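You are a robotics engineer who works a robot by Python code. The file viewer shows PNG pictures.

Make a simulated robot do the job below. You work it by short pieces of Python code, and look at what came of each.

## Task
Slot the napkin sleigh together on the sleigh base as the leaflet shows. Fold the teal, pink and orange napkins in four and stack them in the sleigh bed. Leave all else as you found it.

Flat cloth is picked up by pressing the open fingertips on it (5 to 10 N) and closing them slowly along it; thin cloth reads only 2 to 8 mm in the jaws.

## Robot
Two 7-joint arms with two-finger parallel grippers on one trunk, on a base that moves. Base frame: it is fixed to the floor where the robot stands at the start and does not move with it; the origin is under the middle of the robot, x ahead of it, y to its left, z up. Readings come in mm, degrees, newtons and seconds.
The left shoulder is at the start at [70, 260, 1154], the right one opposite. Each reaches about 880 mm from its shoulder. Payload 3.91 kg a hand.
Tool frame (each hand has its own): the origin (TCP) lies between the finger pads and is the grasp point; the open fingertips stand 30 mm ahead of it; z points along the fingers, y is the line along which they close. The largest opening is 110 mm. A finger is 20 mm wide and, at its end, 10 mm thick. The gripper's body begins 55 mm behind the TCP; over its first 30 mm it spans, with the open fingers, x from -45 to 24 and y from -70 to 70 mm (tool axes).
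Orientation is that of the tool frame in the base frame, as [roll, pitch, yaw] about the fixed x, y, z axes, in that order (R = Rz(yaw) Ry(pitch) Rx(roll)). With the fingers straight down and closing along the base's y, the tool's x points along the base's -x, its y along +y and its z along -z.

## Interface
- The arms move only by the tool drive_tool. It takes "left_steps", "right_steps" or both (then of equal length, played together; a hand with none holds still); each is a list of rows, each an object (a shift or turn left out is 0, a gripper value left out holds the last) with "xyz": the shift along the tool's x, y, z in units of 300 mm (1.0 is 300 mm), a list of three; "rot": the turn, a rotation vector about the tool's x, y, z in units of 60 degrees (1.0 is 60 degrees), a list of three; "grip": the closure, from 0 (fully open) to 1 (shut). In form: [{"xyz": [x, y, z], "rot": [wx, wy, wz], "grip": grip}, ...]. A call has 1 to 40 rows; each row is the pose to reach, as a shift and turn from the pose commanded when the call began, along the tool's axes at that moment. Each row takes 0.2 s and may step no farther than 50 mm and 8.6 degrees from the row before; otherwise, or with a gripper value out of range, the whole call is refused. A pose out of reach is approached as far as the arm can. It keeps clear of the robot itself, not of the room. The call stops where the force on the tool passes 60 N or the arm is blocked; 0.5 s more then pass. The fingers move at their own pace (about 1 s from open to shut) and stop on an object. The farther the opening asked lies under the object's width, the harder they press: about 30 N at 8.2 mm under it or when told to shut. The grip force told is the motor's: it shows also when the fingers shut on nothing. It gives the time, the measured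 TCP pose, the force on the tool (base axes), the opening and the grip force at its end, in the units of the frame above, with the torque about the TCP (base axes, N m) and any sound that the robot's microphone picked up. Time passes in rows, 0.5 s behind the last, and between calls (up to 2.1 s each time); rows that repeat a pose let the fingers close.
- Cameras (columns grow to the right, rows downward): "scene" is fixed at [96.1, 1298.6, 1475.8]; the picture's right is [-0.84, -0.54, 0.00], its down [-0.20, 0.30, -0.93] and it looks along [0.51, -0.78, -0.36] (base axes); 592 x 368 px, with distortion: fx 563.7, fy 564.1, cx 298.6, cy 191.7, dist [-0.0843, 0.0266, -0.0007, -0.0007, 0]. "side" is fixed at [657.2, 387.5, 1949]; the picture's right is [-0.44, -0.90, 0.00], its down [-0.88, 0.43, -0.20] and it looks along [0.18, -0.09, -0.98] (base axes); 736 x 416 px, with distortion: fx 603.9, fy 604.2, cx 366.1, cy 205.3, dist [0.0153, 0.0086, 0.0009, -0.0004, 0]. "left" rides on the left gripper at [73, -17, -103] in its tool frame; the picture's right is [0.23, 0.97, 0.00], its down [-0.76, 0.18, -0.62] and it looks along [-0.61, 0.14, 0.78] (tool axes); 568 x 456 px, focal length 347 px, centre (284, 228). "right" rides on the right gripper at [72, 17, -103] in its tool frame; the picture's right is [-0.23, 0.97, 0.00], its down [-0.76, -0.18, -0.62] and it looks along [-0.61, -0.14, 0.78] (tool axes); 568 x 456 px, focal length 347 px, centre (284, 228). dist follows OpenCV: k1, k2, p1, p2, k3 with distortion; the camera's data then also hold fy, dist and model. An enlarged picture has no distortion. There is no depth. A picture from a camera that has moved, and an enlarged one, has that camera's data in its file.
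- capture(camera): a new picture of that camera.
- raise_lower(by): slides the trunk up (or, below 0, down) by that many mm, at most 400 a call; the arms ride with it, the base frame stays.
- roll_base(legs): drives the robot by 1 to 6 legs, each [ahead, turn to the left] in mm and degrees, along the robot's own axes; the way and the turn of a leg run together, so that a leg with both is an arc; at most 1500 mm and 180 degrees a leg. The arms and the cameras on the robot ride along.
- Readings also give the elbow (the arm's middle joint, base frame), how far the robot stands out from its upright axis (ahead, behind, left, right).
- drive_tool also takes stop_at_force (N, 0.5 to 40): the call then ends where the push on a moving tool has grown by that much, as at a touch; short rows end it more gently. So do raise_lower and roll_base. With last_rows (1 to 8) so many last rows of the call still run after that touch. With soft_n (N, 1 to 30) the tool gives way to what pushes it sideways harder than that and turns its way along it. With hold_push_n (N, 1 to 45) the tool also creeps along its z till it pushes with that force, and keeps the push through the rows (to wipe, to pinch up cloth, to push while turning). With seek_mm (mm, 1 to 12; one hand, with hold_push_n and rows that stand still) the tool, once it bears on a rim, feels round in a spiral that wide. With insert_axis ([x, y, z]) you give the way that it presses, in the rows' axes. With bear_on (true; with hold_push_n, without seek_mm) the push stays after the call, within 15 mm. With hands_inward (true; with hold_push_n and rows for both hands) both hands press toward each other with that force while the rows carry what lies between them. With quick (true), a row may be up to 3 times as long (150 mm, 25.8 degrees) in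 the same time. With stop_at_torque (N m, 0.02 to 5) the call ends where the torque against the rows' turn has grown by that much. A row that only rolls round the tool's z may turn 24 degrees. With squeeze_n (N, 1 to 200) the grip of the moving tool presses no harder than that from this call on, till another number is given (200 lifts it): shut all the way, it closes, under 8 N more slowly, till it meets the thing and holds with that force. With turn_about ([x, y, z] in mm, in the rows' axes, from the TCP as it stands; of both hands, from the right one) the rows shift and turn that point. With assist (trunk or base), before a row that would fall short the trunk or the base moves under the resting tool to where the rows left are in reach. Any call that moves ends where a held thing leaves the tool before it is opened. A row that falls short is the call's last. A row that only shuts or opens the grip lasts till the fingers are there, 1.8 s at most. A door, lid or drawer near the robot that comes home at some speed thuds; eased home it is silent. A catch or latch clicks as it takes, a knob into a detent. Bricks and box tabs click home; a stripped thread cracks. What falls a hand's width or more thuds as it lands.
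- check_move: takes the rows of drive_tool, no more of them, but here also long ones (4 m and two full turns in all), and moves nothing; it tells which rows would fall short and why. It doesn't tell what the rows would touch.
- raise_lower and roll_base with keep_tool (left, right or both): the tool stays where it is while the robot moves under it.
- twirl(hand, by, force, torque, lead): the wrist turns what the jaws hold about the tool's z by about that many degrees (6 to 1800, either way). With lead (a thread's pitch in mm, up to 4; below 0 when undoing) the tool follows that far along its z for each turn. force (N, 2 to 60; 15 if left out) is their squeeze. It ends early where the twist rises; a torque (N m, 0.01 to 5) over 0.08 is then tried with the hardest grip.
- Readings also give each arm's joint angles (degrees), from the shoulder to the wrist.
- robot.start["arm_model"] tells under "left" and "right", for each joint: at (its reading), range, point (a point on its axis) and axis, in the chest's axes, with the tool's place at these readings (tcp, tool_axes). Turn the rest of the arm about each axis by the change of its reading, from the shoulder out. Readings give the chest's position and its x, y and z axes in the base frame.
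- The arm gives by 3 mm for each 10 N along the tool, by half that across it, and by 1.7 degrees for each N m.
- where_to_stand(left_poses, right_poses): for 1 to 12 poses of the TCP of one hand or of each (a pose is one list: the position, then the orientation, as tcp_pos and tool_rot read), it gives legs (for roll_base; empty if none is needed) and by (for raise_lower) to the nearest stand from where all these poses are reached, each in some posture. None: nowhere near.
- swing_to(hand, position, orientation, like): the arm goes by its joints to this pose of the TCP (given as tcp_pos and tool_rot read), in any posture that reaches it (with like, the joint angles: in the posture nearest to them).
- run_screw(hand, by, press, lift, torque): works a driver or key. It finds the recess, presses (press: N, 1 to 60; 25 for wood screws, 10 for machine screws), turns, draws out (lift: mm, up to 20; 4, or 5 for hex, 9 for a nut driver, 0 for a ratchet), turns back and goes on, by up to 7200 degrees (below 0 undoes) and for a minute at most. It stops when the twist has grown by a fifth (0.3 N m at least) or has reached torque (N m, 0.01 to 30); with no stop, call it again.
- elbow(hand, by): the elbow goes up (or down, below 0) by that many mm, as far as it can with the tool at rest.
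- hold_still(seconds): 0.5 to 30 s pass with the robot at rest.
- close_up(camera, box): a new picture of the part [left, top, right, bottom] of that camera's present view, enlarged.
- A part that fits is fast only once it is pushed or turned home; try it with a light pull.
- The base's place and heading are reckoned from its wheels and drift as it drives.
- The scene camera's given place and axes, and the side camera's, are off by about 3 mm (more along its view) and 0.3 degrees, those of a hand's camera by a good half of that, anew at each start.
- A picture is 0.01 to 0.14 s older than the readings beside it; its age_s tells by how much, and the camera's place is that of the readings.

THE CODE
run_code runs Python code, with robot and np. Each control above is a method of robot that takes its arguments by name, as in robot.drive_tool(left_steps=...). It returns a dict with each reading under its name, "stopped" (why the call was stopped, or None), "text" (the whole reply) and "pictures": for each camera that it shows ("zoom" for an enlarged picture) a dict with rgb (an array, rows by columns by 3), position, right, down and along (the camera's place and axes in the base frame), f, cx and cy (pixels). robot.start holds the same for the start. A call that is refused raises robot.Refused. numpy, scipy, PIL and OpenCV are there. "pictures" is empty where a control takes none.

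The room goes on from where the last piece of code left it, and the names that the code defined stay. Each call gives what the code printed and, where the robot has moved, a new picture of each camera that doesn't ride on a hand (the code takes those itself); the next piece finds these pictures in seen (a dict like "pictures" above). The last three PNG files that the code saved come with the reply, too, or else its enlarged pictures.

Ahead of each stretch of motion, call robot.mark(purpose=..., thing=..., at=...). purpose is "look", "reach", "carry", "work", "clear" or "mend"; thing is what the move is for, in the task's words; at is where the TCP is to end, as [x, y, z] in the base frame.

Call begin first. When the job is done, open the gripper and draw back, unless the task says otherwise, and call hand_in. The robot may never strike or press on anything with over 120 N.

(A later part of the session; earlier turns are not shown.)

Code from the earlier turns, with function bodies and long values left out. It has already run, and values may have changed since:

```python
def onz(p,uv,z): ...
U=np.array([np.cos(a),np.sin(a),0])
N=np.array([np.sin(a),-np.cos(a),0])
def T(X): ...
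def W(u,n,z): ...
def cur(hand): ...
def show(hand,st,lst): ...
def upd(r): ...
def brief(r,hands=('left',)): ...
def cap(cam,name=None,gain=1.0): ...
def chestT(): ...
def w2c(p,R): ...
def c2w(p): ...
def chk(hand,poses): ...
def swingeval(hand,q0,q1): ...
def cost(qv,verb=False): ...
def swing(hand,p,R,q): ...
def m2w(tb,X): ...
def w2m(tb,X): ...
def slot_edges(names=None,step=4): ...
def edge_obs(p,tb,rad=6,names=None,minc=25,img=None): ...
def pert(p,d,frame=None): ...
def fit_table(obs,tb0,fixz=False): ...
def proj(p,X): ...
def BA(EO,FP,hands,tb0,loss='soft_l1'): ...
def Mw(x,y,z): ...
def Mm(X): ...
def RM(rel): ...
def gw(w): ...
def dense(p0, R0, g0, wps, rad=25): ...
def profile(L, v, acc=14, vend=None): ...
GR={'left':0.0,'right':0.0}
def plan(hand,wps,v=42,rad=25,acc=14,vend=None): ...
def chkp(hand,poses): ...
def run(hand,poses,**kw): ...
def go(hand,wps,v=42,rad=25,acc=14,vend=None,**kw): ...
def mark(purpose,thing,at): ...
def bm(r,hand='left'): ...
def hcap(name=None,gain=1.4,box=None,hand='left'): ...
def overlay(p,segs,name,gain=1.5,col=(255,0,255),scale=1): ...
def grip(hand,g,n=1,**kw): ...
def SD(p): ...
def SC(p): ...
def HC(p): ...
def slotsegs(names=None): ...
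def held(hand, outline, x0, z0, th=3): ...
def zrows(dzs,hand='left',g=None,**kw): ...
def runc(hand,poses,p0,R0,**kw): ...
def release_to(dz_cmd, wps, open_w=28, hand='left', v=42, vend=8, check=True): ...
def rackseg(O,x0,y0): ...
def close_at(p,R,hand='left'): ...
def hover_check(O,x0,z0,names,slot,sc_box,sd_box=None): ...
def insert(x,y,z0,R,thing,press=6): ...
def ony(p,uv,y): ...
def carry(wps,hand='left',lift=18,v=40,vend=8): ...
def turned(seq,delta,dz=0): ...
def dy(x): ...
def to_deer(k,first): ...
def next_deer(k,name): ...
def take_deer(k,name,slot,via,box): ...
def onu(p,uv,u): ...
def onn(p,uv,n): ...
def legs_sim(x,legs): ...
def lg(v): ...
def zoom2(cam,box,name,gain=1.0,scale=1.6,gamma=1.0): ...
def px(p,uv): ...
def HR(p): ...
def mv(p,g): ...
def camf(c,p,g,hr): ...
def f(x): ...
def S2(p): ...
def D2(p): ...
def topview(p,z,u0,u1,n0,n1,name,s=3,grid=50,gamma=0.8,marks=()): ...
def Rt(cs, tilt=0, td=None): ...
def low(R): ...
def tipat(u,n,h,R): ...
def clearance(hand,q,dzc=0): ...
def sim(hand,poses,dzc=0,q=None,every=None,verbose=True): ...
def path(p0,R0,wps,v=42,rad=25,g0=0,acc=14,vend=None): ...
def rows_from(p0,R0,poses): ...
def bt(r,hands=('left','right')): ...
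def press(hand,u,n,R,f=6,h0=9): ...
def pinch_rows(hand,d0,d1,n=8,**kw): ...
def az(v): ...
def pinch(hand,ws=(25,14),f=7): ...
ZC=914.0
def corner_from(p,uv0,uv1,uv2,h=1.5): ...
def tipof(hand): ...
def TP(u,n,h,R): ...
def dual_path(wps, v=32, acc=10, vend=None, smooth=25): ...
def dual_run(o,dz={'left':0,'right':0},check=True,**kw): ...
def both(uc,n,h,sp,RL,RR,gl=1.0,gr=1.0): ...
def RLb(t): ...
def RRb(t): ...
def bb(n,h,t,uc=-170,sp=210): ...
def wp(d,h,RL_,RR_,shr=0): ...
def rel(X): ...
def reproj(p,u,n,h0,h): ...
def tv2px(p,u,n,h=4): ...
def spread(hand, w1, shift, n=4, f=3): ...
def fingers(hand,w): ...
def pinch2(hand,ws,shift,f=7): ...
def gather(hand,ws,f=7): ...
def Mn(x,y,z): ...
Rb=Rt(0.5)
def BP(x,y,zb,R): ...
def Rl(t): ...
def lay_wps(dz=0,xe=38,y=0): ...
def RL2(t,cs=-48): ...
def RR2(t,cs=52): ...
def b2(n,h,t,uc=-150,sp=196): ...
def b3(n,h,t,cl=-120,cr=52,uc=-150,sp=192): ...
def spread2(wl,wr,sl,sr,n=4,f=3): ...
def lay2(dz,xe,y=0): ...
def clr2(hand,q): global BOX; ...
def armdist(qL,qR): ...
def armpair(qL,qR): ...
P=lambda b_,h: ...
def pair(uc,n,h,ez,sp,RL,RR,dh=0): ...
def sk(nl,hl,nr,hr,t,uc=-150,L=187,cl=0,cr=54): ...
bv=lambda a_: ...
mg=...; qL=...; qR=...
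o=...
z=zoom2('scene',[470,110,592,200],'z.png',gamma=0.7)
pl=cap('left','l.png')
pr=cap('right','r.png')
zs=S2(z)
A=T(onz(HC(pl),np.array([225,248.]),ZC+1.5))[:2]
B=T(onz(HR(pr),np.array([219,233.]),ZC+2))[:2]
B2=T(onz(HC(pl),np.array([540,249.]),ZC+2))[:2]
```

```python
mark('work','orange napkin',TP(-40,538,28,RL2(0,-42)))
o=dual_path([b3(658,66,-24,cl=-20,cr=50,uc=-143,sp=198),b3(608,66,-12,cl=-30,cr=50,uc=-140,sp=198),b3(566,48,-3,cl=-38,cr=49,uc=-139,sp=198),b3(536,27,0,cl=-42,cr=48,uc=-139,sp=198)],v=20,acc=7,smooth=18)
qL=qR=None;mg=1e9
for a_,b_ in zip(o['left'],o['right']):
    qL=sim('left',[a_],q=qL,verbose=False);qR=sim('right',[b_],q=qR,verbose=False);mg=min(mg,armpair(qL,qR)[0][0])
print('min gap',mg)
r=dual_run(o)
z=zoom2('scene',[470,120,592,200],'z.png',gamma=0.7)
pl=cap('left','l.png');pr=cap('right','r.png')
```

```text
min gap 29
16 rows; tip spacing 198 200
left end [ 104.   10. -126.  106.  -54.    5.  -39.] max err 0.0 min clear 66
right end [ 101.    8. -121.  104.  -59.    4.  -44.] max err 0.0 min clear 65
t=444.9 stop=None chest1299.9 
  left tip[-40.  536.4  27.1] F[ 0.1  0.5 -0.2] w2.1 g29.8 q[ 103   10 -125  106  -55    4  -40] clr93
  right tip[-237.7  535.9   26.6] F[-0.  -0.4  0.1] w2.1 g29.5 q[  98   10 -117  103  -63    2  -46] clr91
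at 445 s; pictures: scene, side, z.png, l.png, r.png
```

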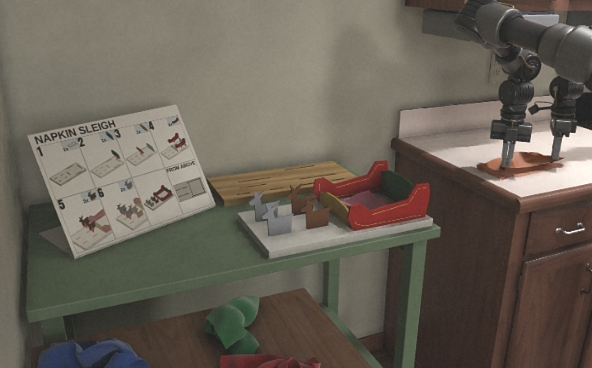

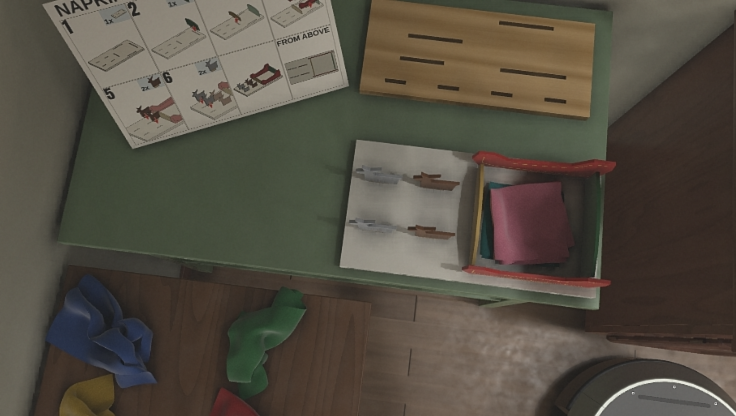

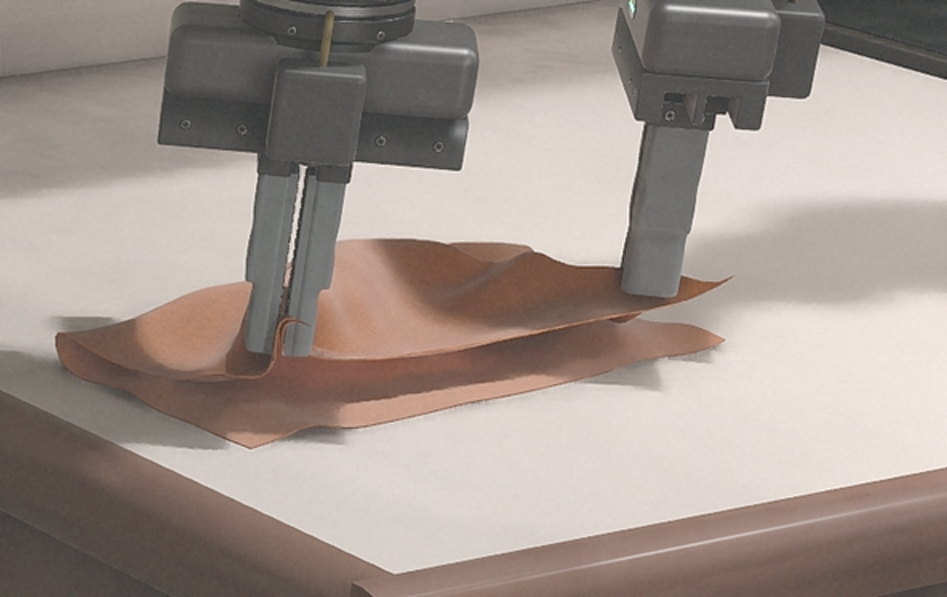

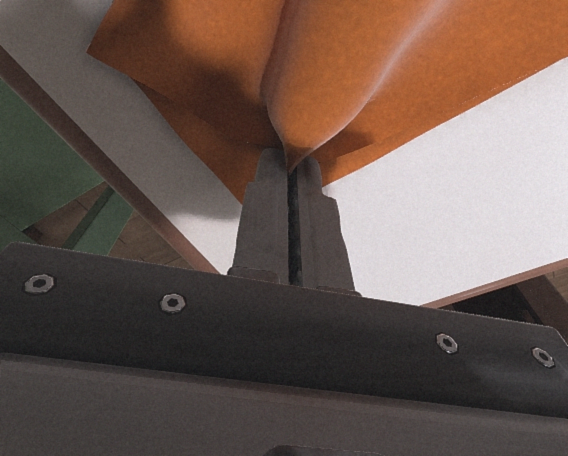

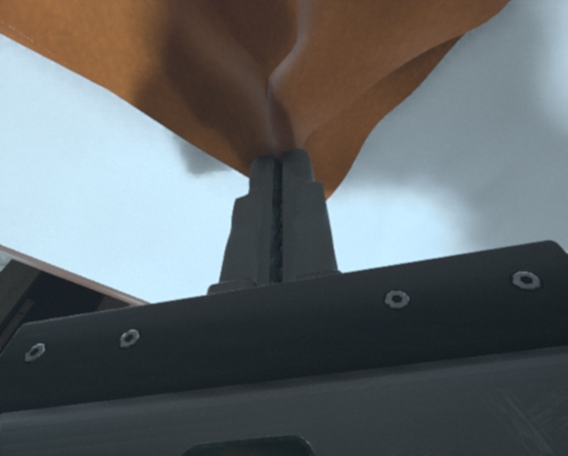

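```python
zs=S2(z);zs['sc']=z['sc']
f=lambda p,uv,h:np.round(T(onz(p,np.array(uv,float),ZC+h))[:2],1)
print('scene corners',[np.round(T(onz(zs,px(z,uv),ZC+1.5))[:2],1) for uv in [(250,448),(725,341)]])
L_=HC(pl);R_=HR(pr)
print('left: fold corner',f(L_,(87,52),12),'side',f(L_,(240,200),1.5),f(L_,(180,138),1.5),'near edge',f(L_,(325,185),1.5),f(L_,(450,120),1.5),f(L_,(565,59),1.5))
print('right: side',f(R_,(330,195),2),f(R_,(375,130),2),f(R_,(460,40),2),f(R_,(510,2),10),'near edge',f(R_,(245,178),1.5),f(R_,(130,103),1.5),f(R_,(0,35),1.5))
```

```text
scene corners [array([  2.8, 500.8]), array([-273.2,  525. ])]
left: fold corner [  6.4 613.8] side [ -2.5 521.3] [  2.9 565.8] near edge [-47.6 507.2] [-114.   510.9] [-162.4  514.1]
right: side [-275.2  528. ] [-269.3  568.3] [-270.5  615.5] [-271.3  632.7] near edge [-232.6  510.6] [-170.2  514.1] [-118.   510.6]
at 445 s; pictures: none, as the robot has not moved
```

```python
mark('work','orange napkin',TP(-41,531,3,Rt(-42)))
o=dual_path([((-41,532,16,Rt(-42),1.0),(-239,543,16,Rt(49),1.0)),((-41,531,5,Rt(-42),1.0),(-240,547,5,Rt(49),1.0))],v=14,acc=7,smooth=8)
r=dual_run(o)
def spread3(wl,wr,sl,sr,n=4,f=3.5):
    st={}
    for h,w1,s in (('left',wl,sl),('right',wr,sr)):
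        p,R=cur(h);g0=GR[h];d=s[0]*U+s[1]*N;p1=p-[0,0,max(0,tipof(h)[2]-2.5)]
        ps=[(p1,R,g0)]*2+[(p1+d*k/n,R,g0+(gw(w1)-g0)*k/n) for k in range(1,n+1)]+[(p1+d,R,gw(w1))]
        st[h+'_steps']=rows_from(p,R,ps)
    r=upd(robot.drive_tool(**st,hold_push_n=f));GR['left']=gw(wl);GR['right']=gw(wr);bt(r);return r
r=spread3(50,48,(16,-7),(-15,-7))
z=zoom2('scene',[470,120,592,200],'z.png',gamma=0.7)
pl=cap('left','l.png');pr=cap('right','r.png')
```

```text
4 rows; tip spacing 198 200
left end [ 100.   10. -126.  105.  -54.    2.  -40.] max err 0.0 min clear 94
right end [  97.    9. -120.   99.  -60.    2.  -49.] max err 0.0 min clear 86
t=446.2 stop=None chest1299.9 
  left tip[-40.6 531.4   4.5] F[-0.   0.4  0.1] w2.1 g30.3 q[ 100    9 -126  105  -55    2  -40] clr98
  right tip[-240.2  547.4    4.8] F[ 0.  -0.5 -0.1] w2.1 g29.9 q[  96    9 -119   99  -62    2  -50] clr86
t=448.1 stop=None chest1299.8 
  left tip[-25.  523.9   2.2] F[-0.4  0.3  0.7] w50.2 g0.5 q[ 100   12 -126  107  -55    0  -40] clr103
  right tip[-255.3  539.7    2.4] F[ 0.1 -0.4  0.7] w47.7 g0.0 q[  96   12 -119  102  -62    0  -49] clr92
at 448 s; pictures: scene, side, z.png, l.png, r.png
```

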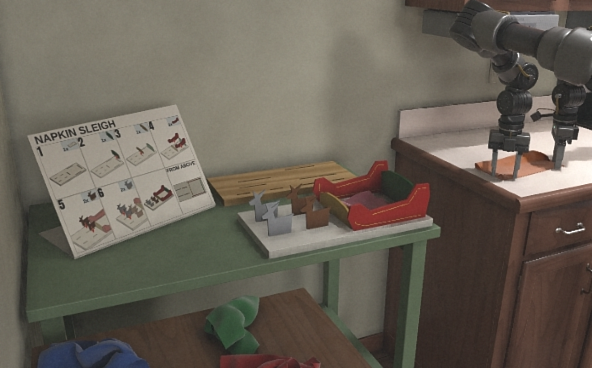

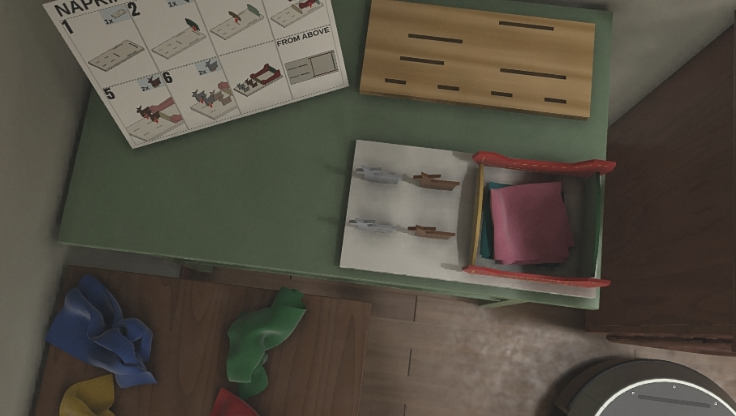

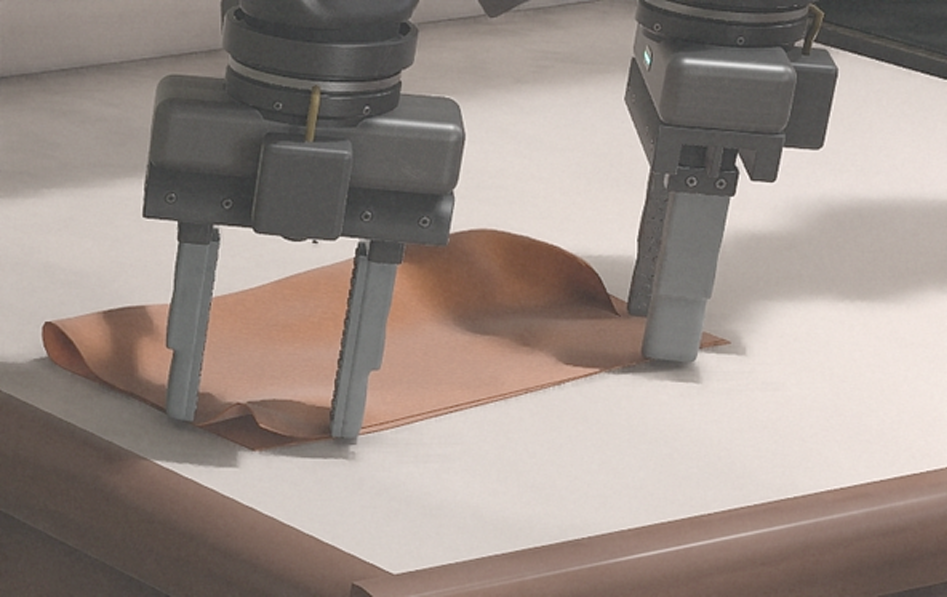

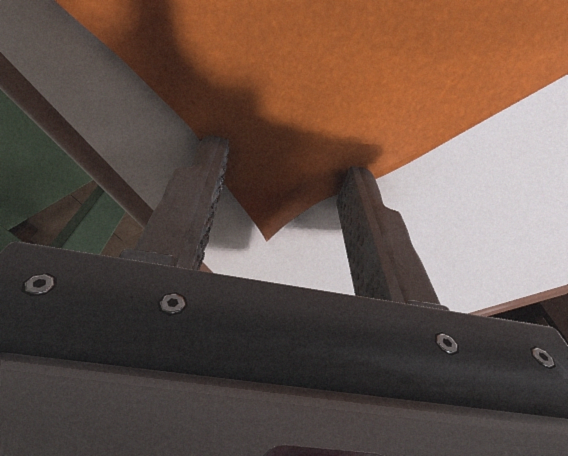

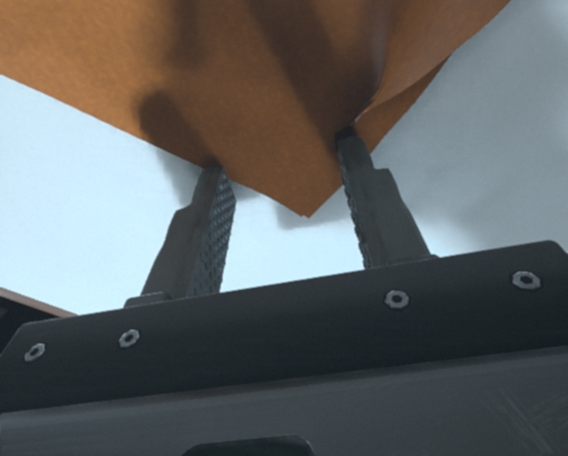

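```python
Rs=Rt(4.5)
mark('reach','orange napkin',TP(-135,576,125,Rs))
o=dual_path([((-25,524,45,Rt(-40),gw(50)),(-258,538,48,Rt(47),gw(48))),((-135,576,125,Rs,gw(96)),(-430,470,200,Rt(20),gw(80)))],v=38,acc=10,smooth=20)
r=dual_run(o)
pl=cap('left','l.png')
topview(HC(pl),ZC+3,-310,40,460,690,'t.png',s=3,grid=20,gamma=0.7)
z=zoom2('scene',[465,120,585,195],'z.png',gamma=0.7)
```

```text
11 rows; tip spacing 231 322
left end [ 110.   -1. -116.   89.  -64.   20.    5.] max err 0.0 min clear 51
right end [ 129.   41. -120.  132.  -69.   19.  -23.] max err 0.0 min clear 88
t=451.2 stop=None chest1298.7 
  left tip[-134.6  576.2  125.1] F[ 0.4  0.4 -0.5] w94.8 g0.2 q[ 109   -1 -113   89  -67   19    4] clr51
  right tip[-430.   471.2  200.3] F[-0.  -0.4 -0.1] w79.6 g0.1 q[ 127   42 -117  131  -72   20  -24] clr116
at 451 s; pictures: scene, side, l.png, t.png, z.png
```

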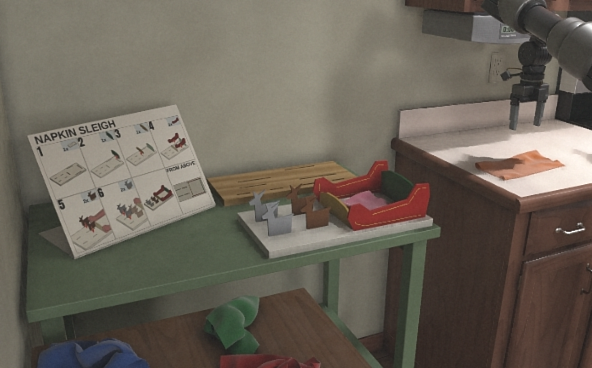

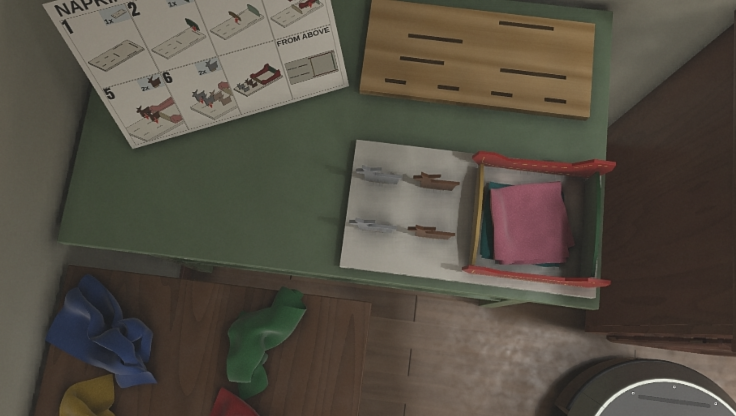

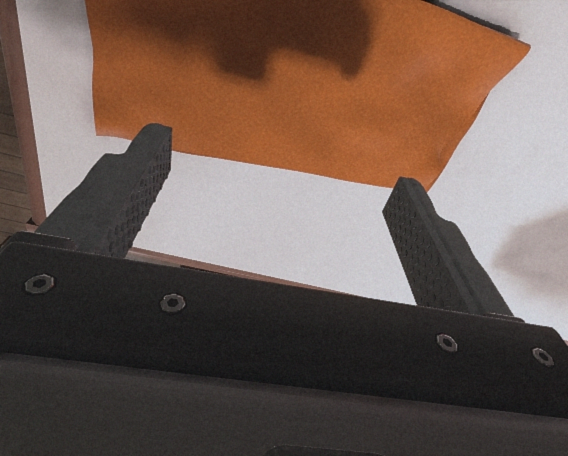

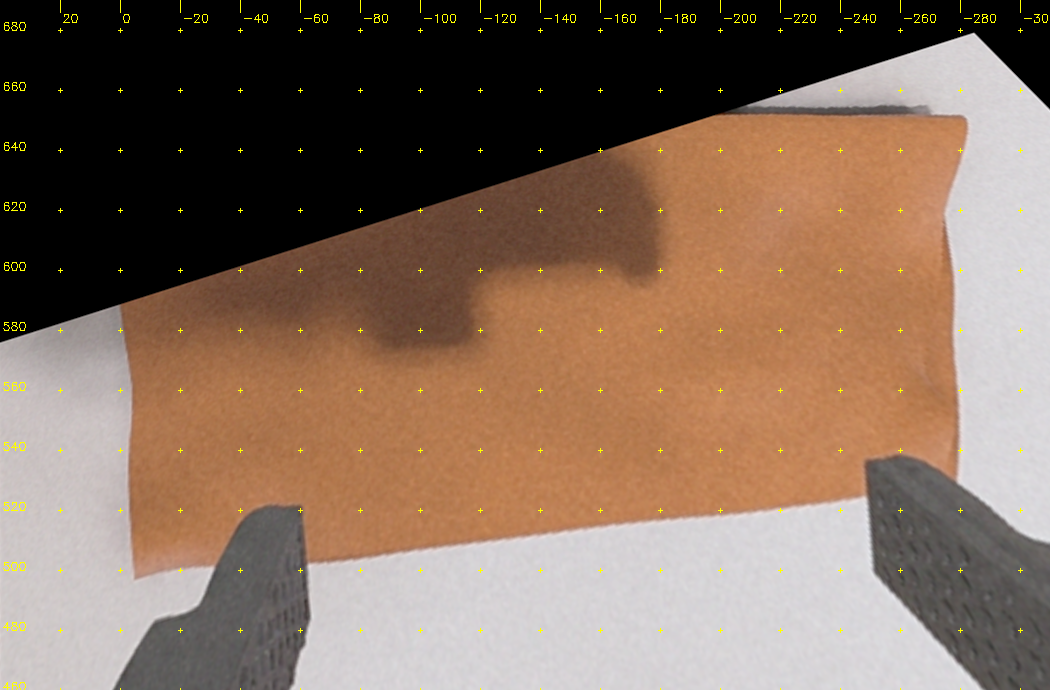

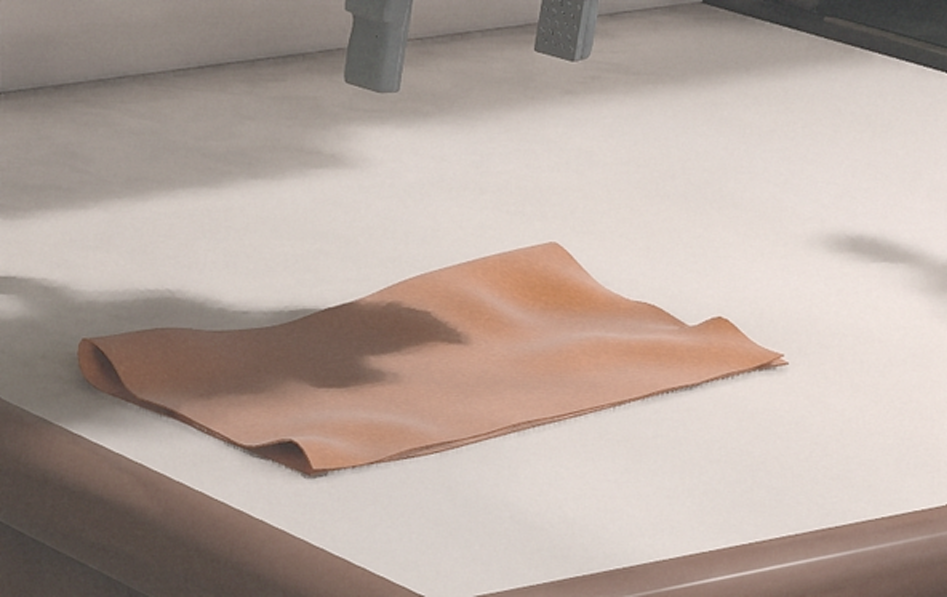

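```python
Rs=Rt(5.5,16);tg=(-133.7,636)
p0,R0=cur('left')
ps=path(p0,R0,[(tipat(-134,625,55,Rt(5.5,15)),Rt(5.5,15)),(tipat(*tg,22,Rs),Rs)],v=32,rad=20,g0=GR['left'])
sim('left',ps+[(tipat(*tg,2,Rs),Rs)],every=1);t=chkp('left',ps);print(t[:100])
```

```text
0 [-135.  582. 1061.] [ 108.   -1. -115.   89.  -65.   17.    4.] 0.0 53
   1 [-134.  595. 1042.] [ 107.   -2. -117.   89.  -63.   12.    5.] 0.0 59
   2 [-134.  611. 1019.] [ 105.   -3. -120.   88.  -61.    6.    6.] 0.0 63
   3 [-134.  625.  995.] [ 103.   -4. -123.   86.  -59.   -0.    6.] 0.0 64
   4 [-134.  632.  975.] [ 101.   -5. -124.   84.  -57.   -1.    5.] 0.0 65
   5 [-134.  635.  967.] [ 100.   -5. -125.   83.  -57.   -2.    4.] 0.0 66
   6 [-134.  635.  947.] [  98.   -6. -126.   81.  -55.   -3.    4.] 0.0 74
left end [  98.   -6. -126.   81.  -55.   -3.    4.] max err 0.0 min clear 53
every row is in reach
at 451 s; pictures: scene, side
```

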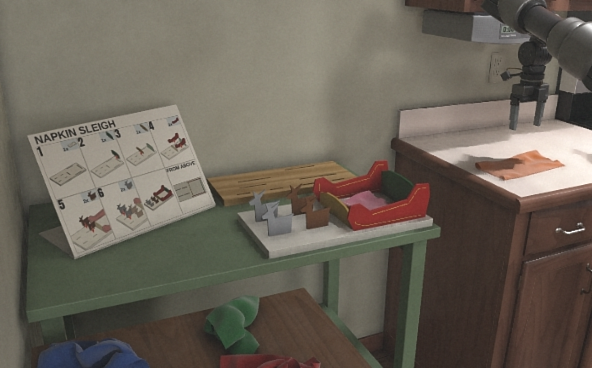

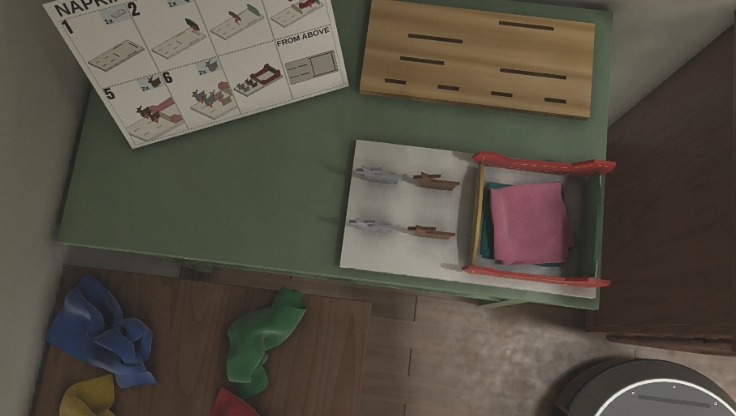

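```python
Rs=Rt(5.5,10);tg=(-133.7,632)
ps=path(p0,R0,[(tipat(-134,615,55,Rt(5.5,10)),Rt(5.5,10)),(tipat(*tg,20,Rs),Rs)],v=32,rad=20,g0=GR['left'])
sim('left',ps+[(tipat(*tg,2,Rs),Rs)])
mark('work','orange napkin',tipat(*tg,2,Rs))
r=run('left',ps);bt(r,['left'])
pl=cap('left')
topview(HC(pl),ZC+7,-230,-30,570,690,'t.png',s=4,grid=20,gamma=0.6,marks=fingers('left',96))
```

```text
left end [  97.   -6. -126.   77.  -56.    5.    0.] max err 0.0 min clear 51
t=452.9 stop=None chest1298.7 
  left tip[-132.9  632.2   19.4] F[ 0.2  0.3 -0.2] w94.8 g0.0 q[  98   -4 -122   78  -60    4   -1] clr50
at 453 s; pictures: scene, side, t.png
```

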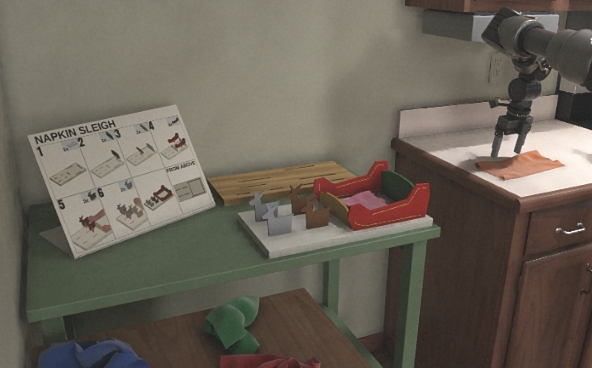

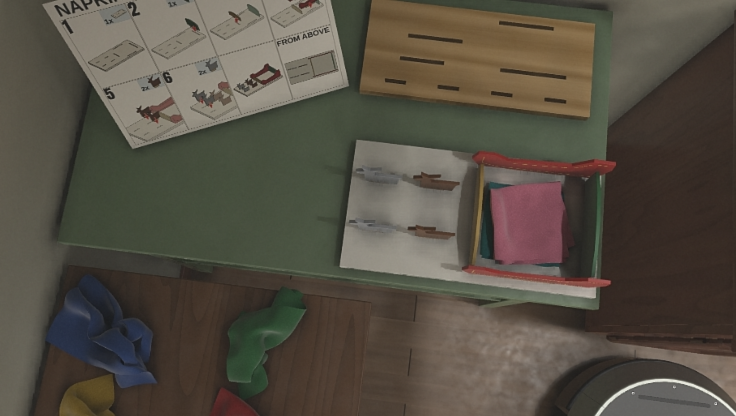

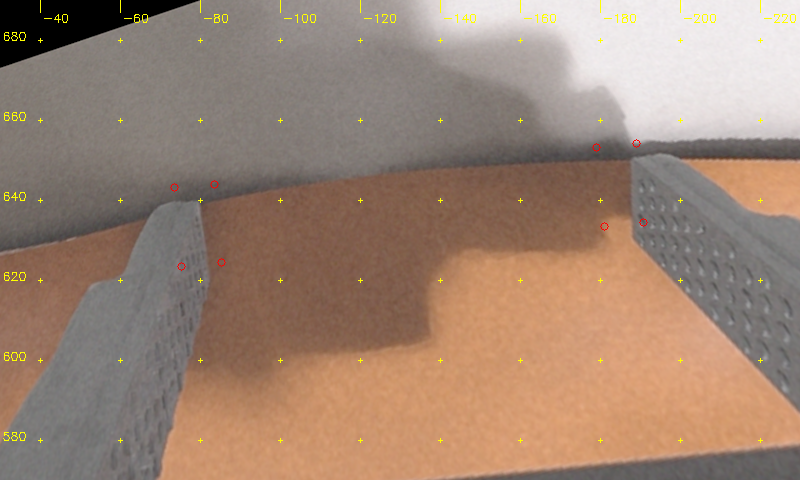

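```python
r=run('left',[(tipat(-133.5,634.5,10,Rs),Rs,GR['left'])])
r=press('left',-133.5,634.5,Rs,f=4,h0=7)
r=gather('left',(87,78,69,60,51,42,33,24,16),f=8)
pl=cap('left','l0.png')
z=zoom2('scene',[480,135,570,192],'z.png',gamma=0.8,scale=2.0)
```

```text
t=455.1 stop=stopped in row 5 (left hand): the force on the tool changed by as much as was asked; the commanded pose now lies on the row's line, as far along as the tool got chest1298.7 {'stopped in row 5 (left hand)': "the force on the tool changed by as much as was asked; the commanded pose now lies on the row's line, as far along as the tool got"}
  left tip[-134.   634.8    2.3] F[0.4 0.4 0.3] w94.8 g0.1 q[  96   -5 -122   75  -59    4   -2] clr55
t=457.4 stop=None chest1298.7 
  left tip[-134.2  635.2    2. ] F[0.2 0.3 7.4] w16.0 g2.8 q[  95   -5 -122   75  -59    3   -2] clr56
at 457 s; pictures: scene, side, l0.png, z.png
```

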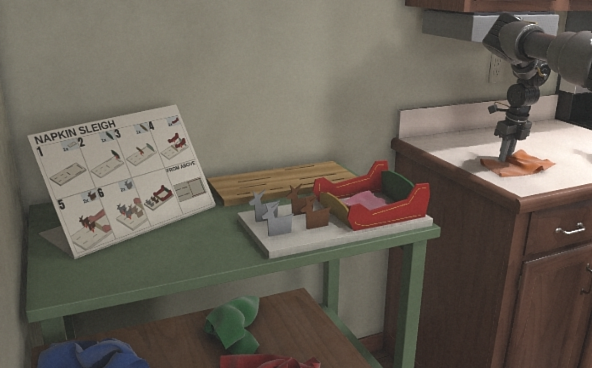

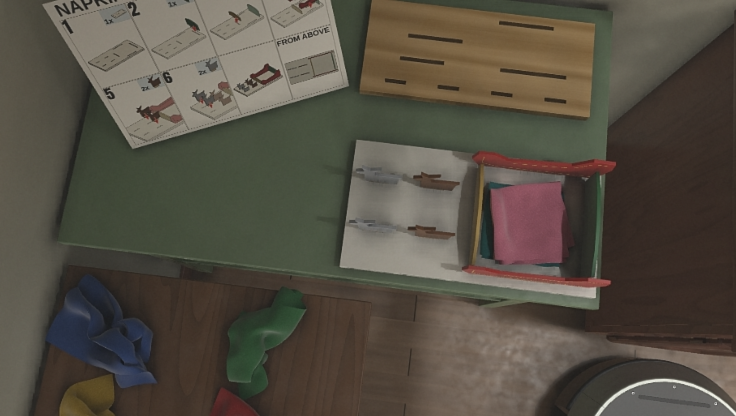

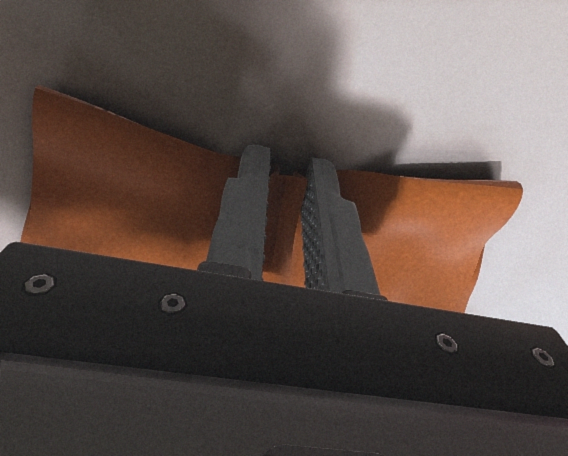

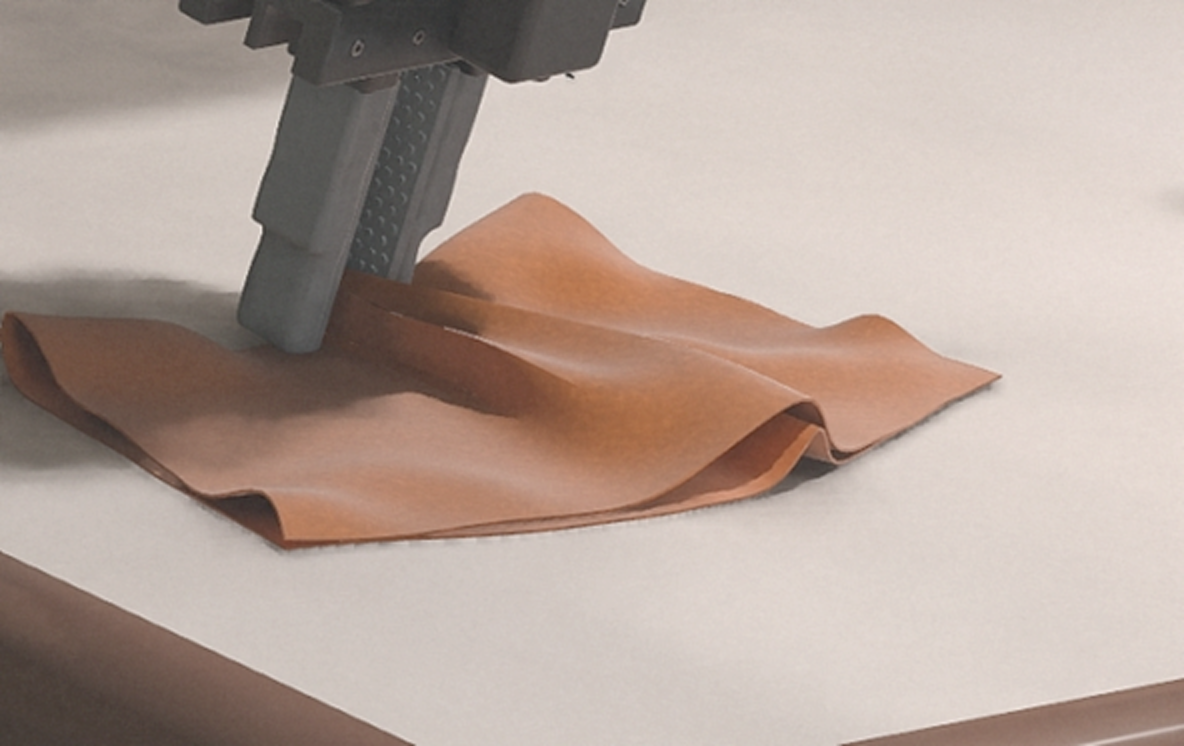

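```python
z=zoom2('scene',[498,148,556,184],'z.png',gamma=0.9,scale=2.2)
zs=S2(z);zs['sc']=z['sc']
d=bv(5.5);c=np.array([-134.2,635.2])
for s in (0,30,60,90,120):
    q=c-s*d
    print(s,[np.round(proj(zs,W(q[0],q[1],ZC+h))*z['sc'])[0] for h in (0,15,30)])
z1=zoom2('left',[220,130,370,290],'z1.png',gamma=0.45,scale=1.7)
```

```text
0 [array([182., 304.]), array([196., 207.]), array([211., 108.])]
30 [array([344., 362.]), array([359., 263.]), array([375., 164.])]
60 [array([512., 422.]), array([527., 322.]), array([543., 221.])]
90 [array([684., 483.]), array([700., 382.]), array([717., 280.])]
120 [array([861., 547.]), array([878., 444.]), array([896., 341.])]
at 457 s; pictures: z.png, z1.png
```

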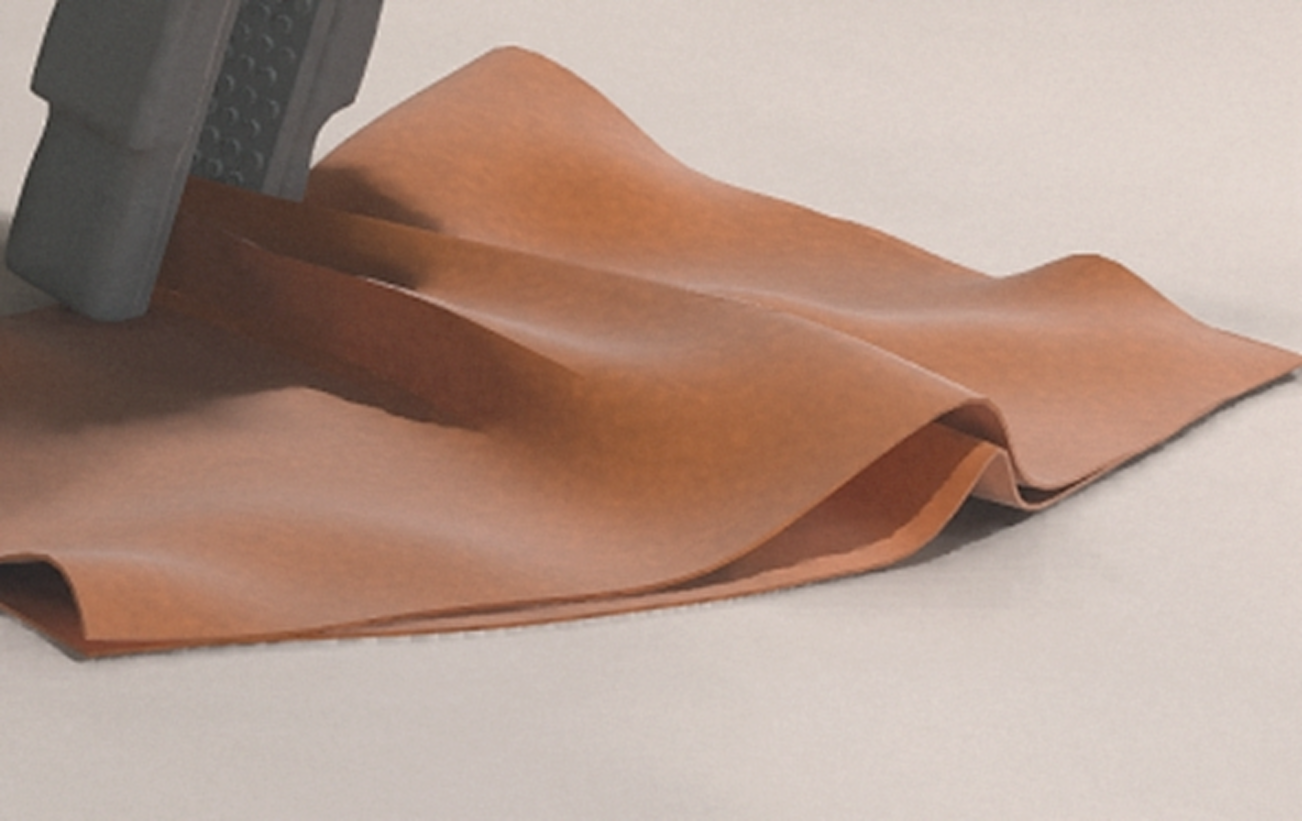

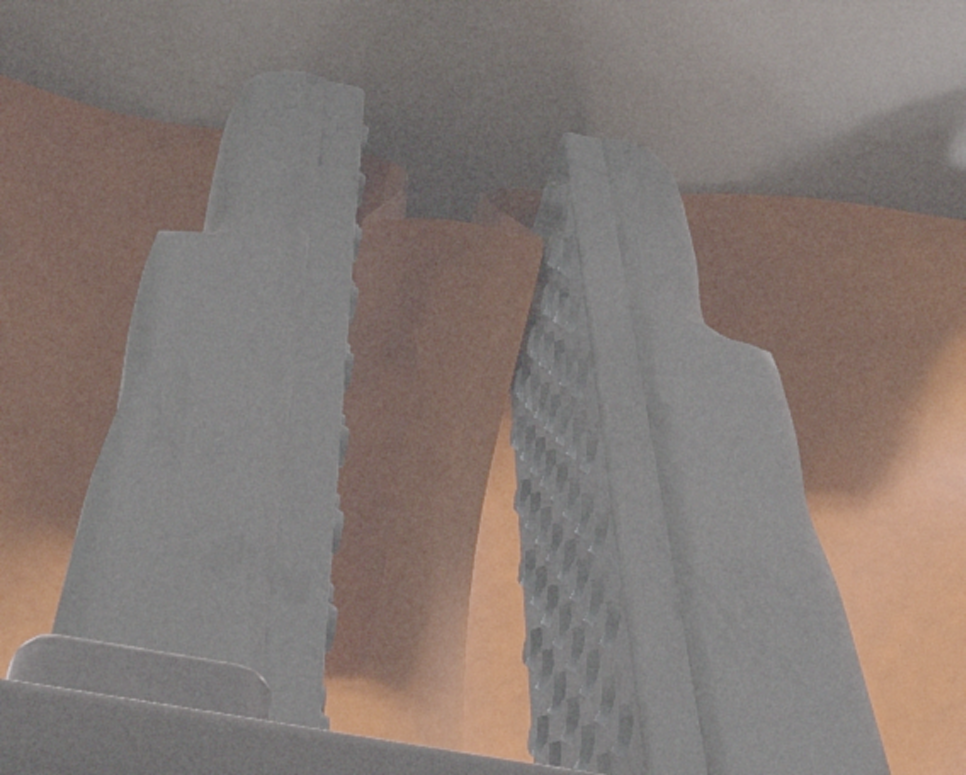

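```python
Rv=Rt(5.5)
p0,R0=cur('left')
tg=c-57*d-2*np.array([d[1],-d[0]])
mark('reach','orange napkin',TP(*tg,4,Rv))
ps=path(p0,R0,[(tipat(*(c-1*d),14,Rs),Rs,gw(24)),(TP(*(c-16*d),22,Rt(5.5,6)),Rt(5.5,6),gw(48)),(TP(*(tg+4*d),21,Rv),Rv,gw(54)),(TP(*tg,14,Rv),Rv,gw(54))],v=15,acc=6,rad=6,g0=GR['left'])
sim('left',ps)
r=run('left',ps);bt(r,['left'])
pl=cap('left')
topview(HC(pl),ZC+3,-280,0,480,660,'t.png',s=4,grid=20,gamma=0.5,marks=fingers('left',54))
z=zoom2('scene',[485,140,570,192],'z.png',gamma=0.8,scale=2.2)
```

```text
left end [  97.   -4. -120.   82.  -60.   11.    2.] max err 0.0 min clear 50
t=459.5 stop=None chest1298.7 
  left tip[-141.7  578.8   11. ] F[ 0.3  0.4 -0.1] w54.5 g0.2 q[  96   -4 -118   81  -63   10    1] clr64
at 460 s; pictures: scene, side, t.png, z.png
```

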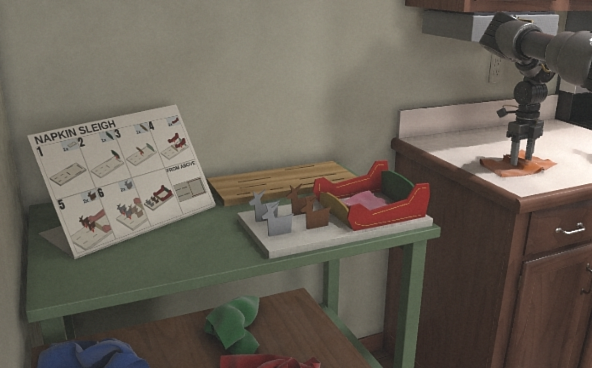

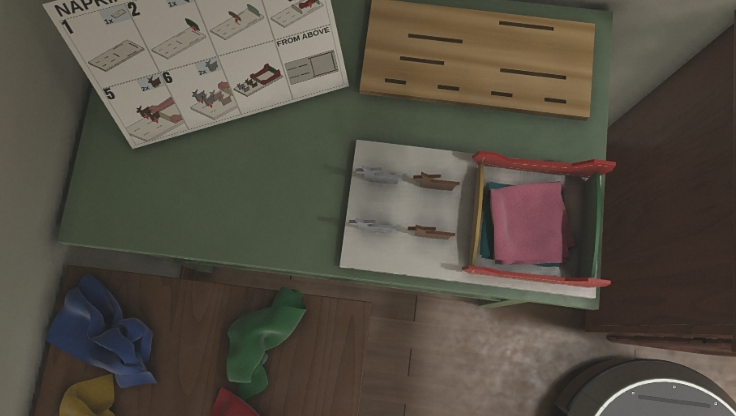

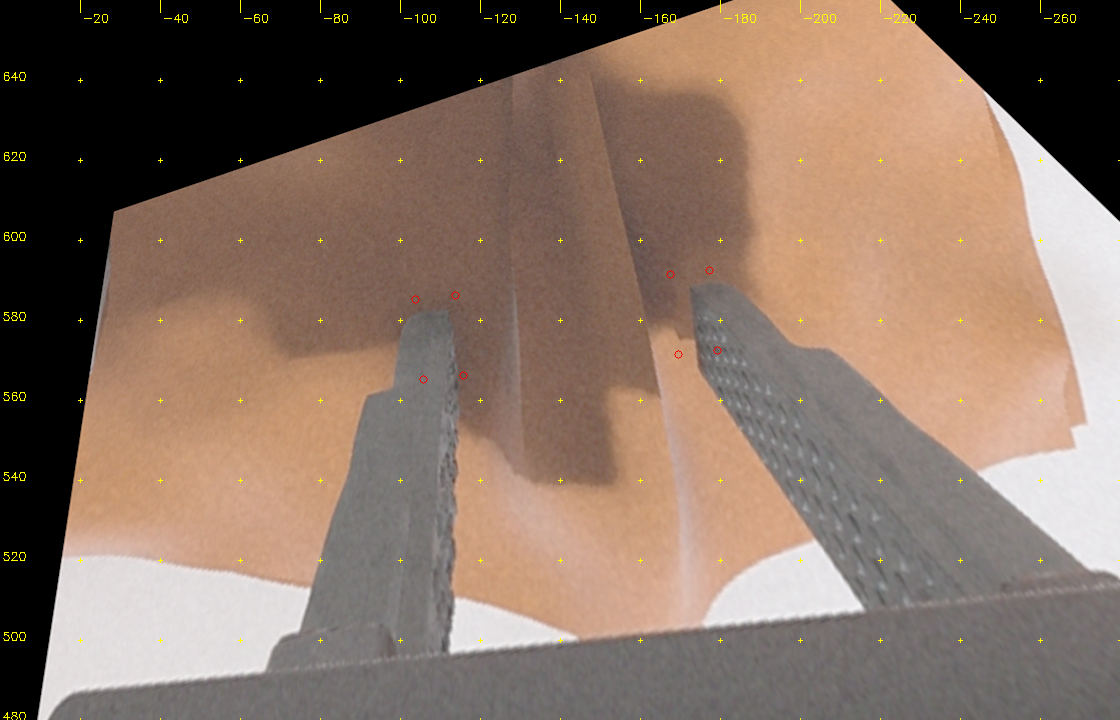

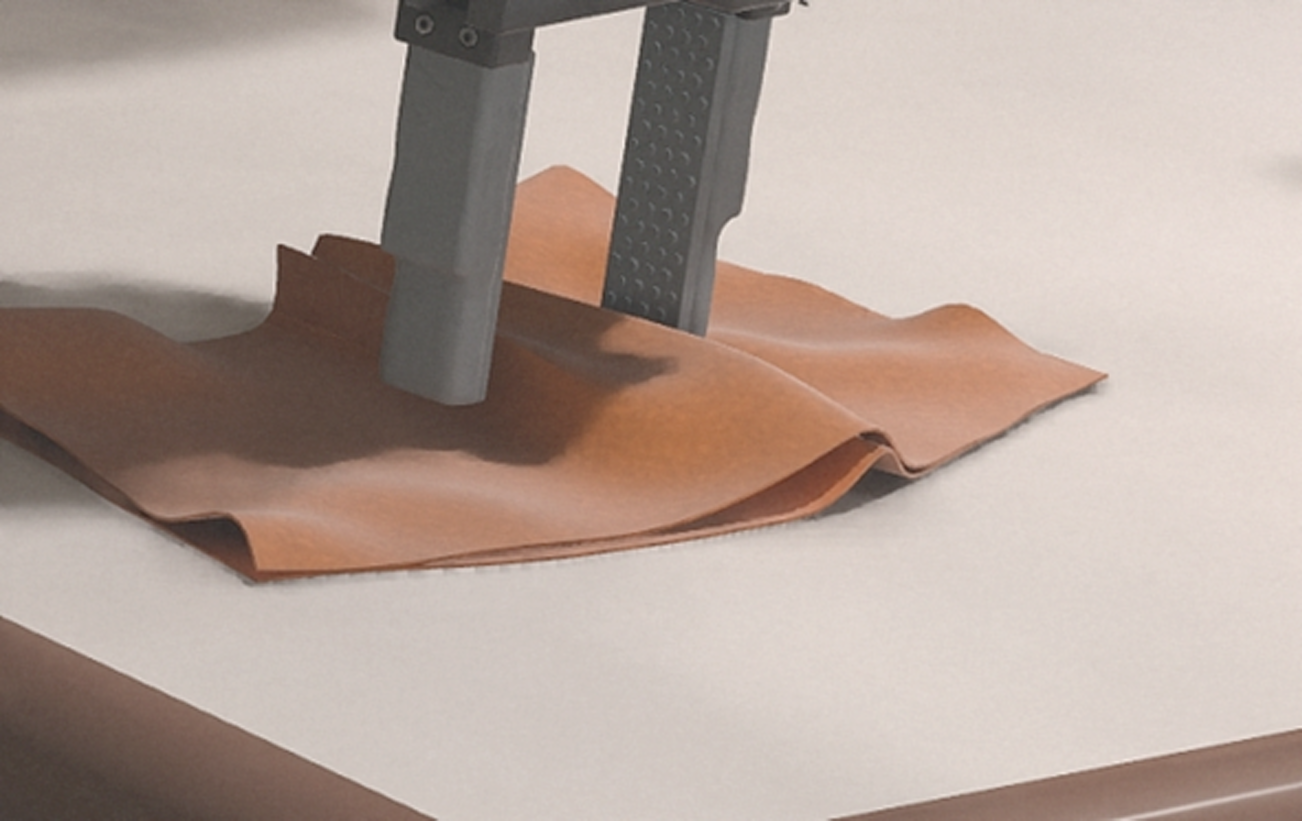

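```python
tg=np.array([-143.8,567.])
p0,R0=cur('left')
mark('work','orange napkin',TP(*tg,4,Rv))
ps=[(TP(-143,572,9,Rv),Rv,gw(54)),(TP(*tg,4.3,Rv),Rv,gw(52))]+[(TP(*tg,4,Rv),Rv,gw(w)) for w in (44,35,26,16)]
r=run('left',ps);bt(r,['left'])
z=zoom2('scene',[485,140,570,192],'z.png',gamma=0.8,scale=2.2)
pl=cap('left','l.png',gain=1.4)
```

```text
t=462.0 stop=None chest1298.7 
  left tip[-143.6  566.8    3.5] F[0.3 0.4 0.1] w14.6 g0.2 q[  95   -4 -118   84  -63    8    3] clr78
at 462 s; pictures: scene, side, z.png, l.png
```

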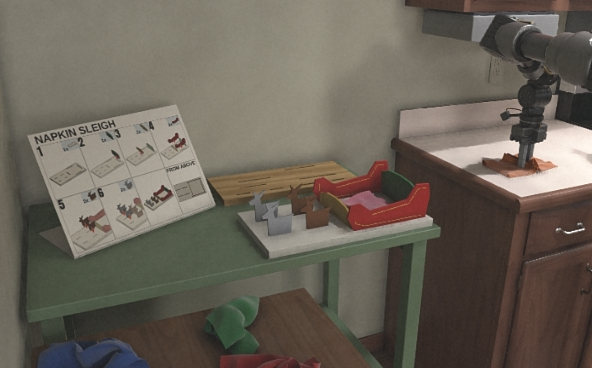

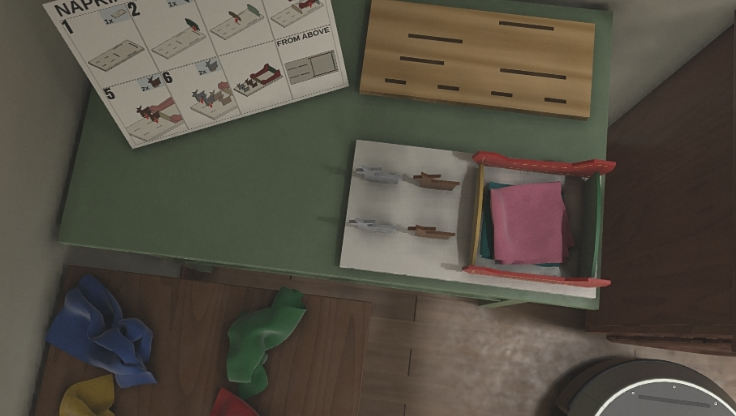

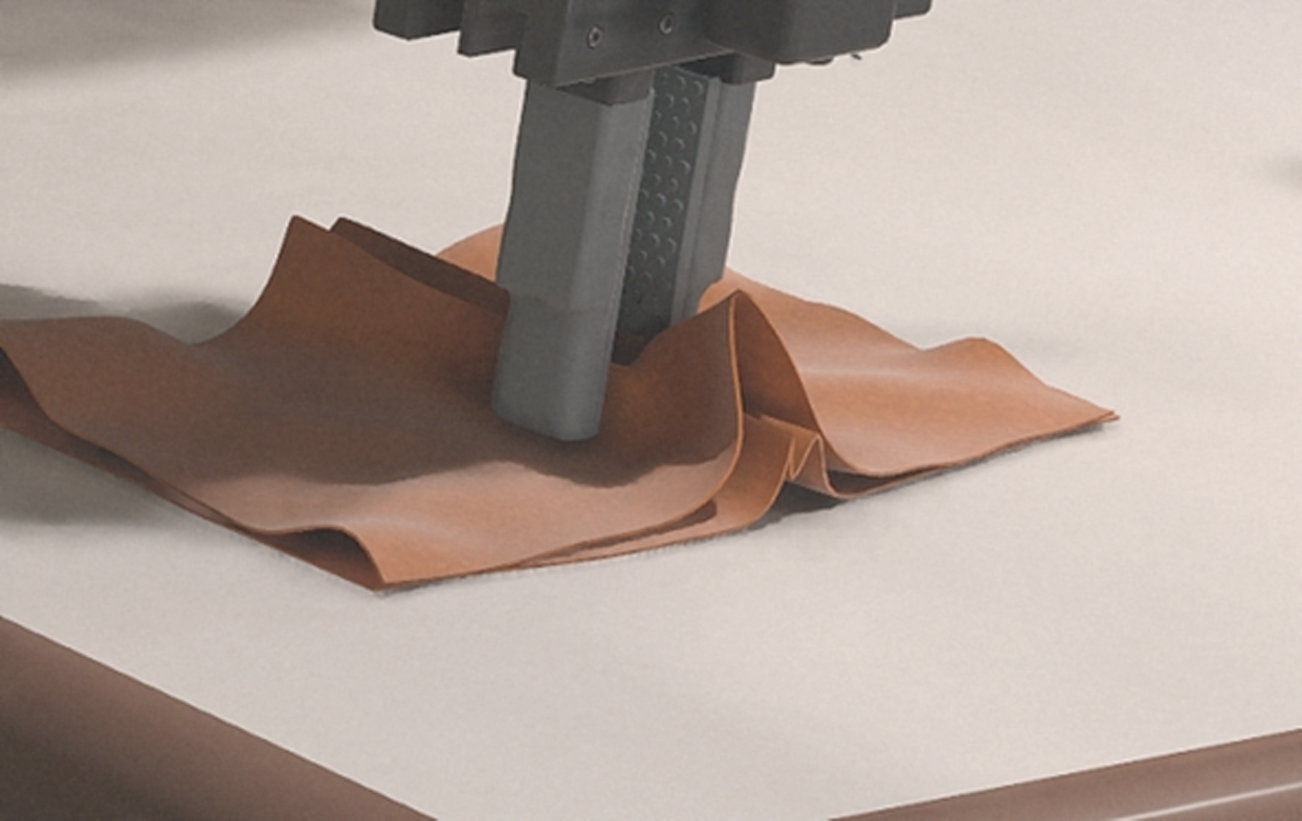

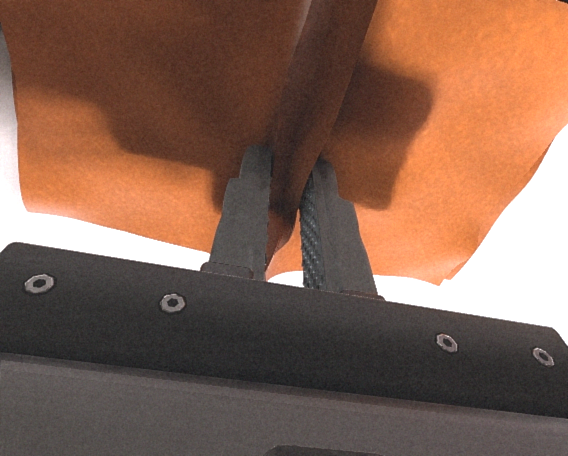

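```python
r=upd(robot.drive_tool(left_steps=[{'grip':1.0}]));GR['left']=1.0;bt(r,['left'])
p0,R0=cur('left')
mark('carry','orange napkin',TP(235,541,150,Rb))
ps=path(p0,R0,[(TP(-143,560,80,Rv),Rv)],v=20,acc=7,g0=1.0)
r=run('left',ps);bt(r,['left'])
z=zoom2('scene',[480,120,580,190],'z.png',gamma=0.8,scale=2.0)
pl=cap('left','l.png',gain=1.4)
```

```text
t=467.2 stop=None chest1298.7 
  left tip[-143.8  567.     3.8] F[0.4 0.3 0.8] w4.8 g4.7 q[  95   -4 -118   84  -63    8    3] clr78
t=469.1 stop=None chest1298.8 
  left tip[-142.4  559.6   80. ] F[ 0.4  0.4 -0.5] w4.8 g4.7 q[ 103   -1 -113   91  -67   13    7] clr75
at 469 s; pictures: scene, side, z.png, l.png
```

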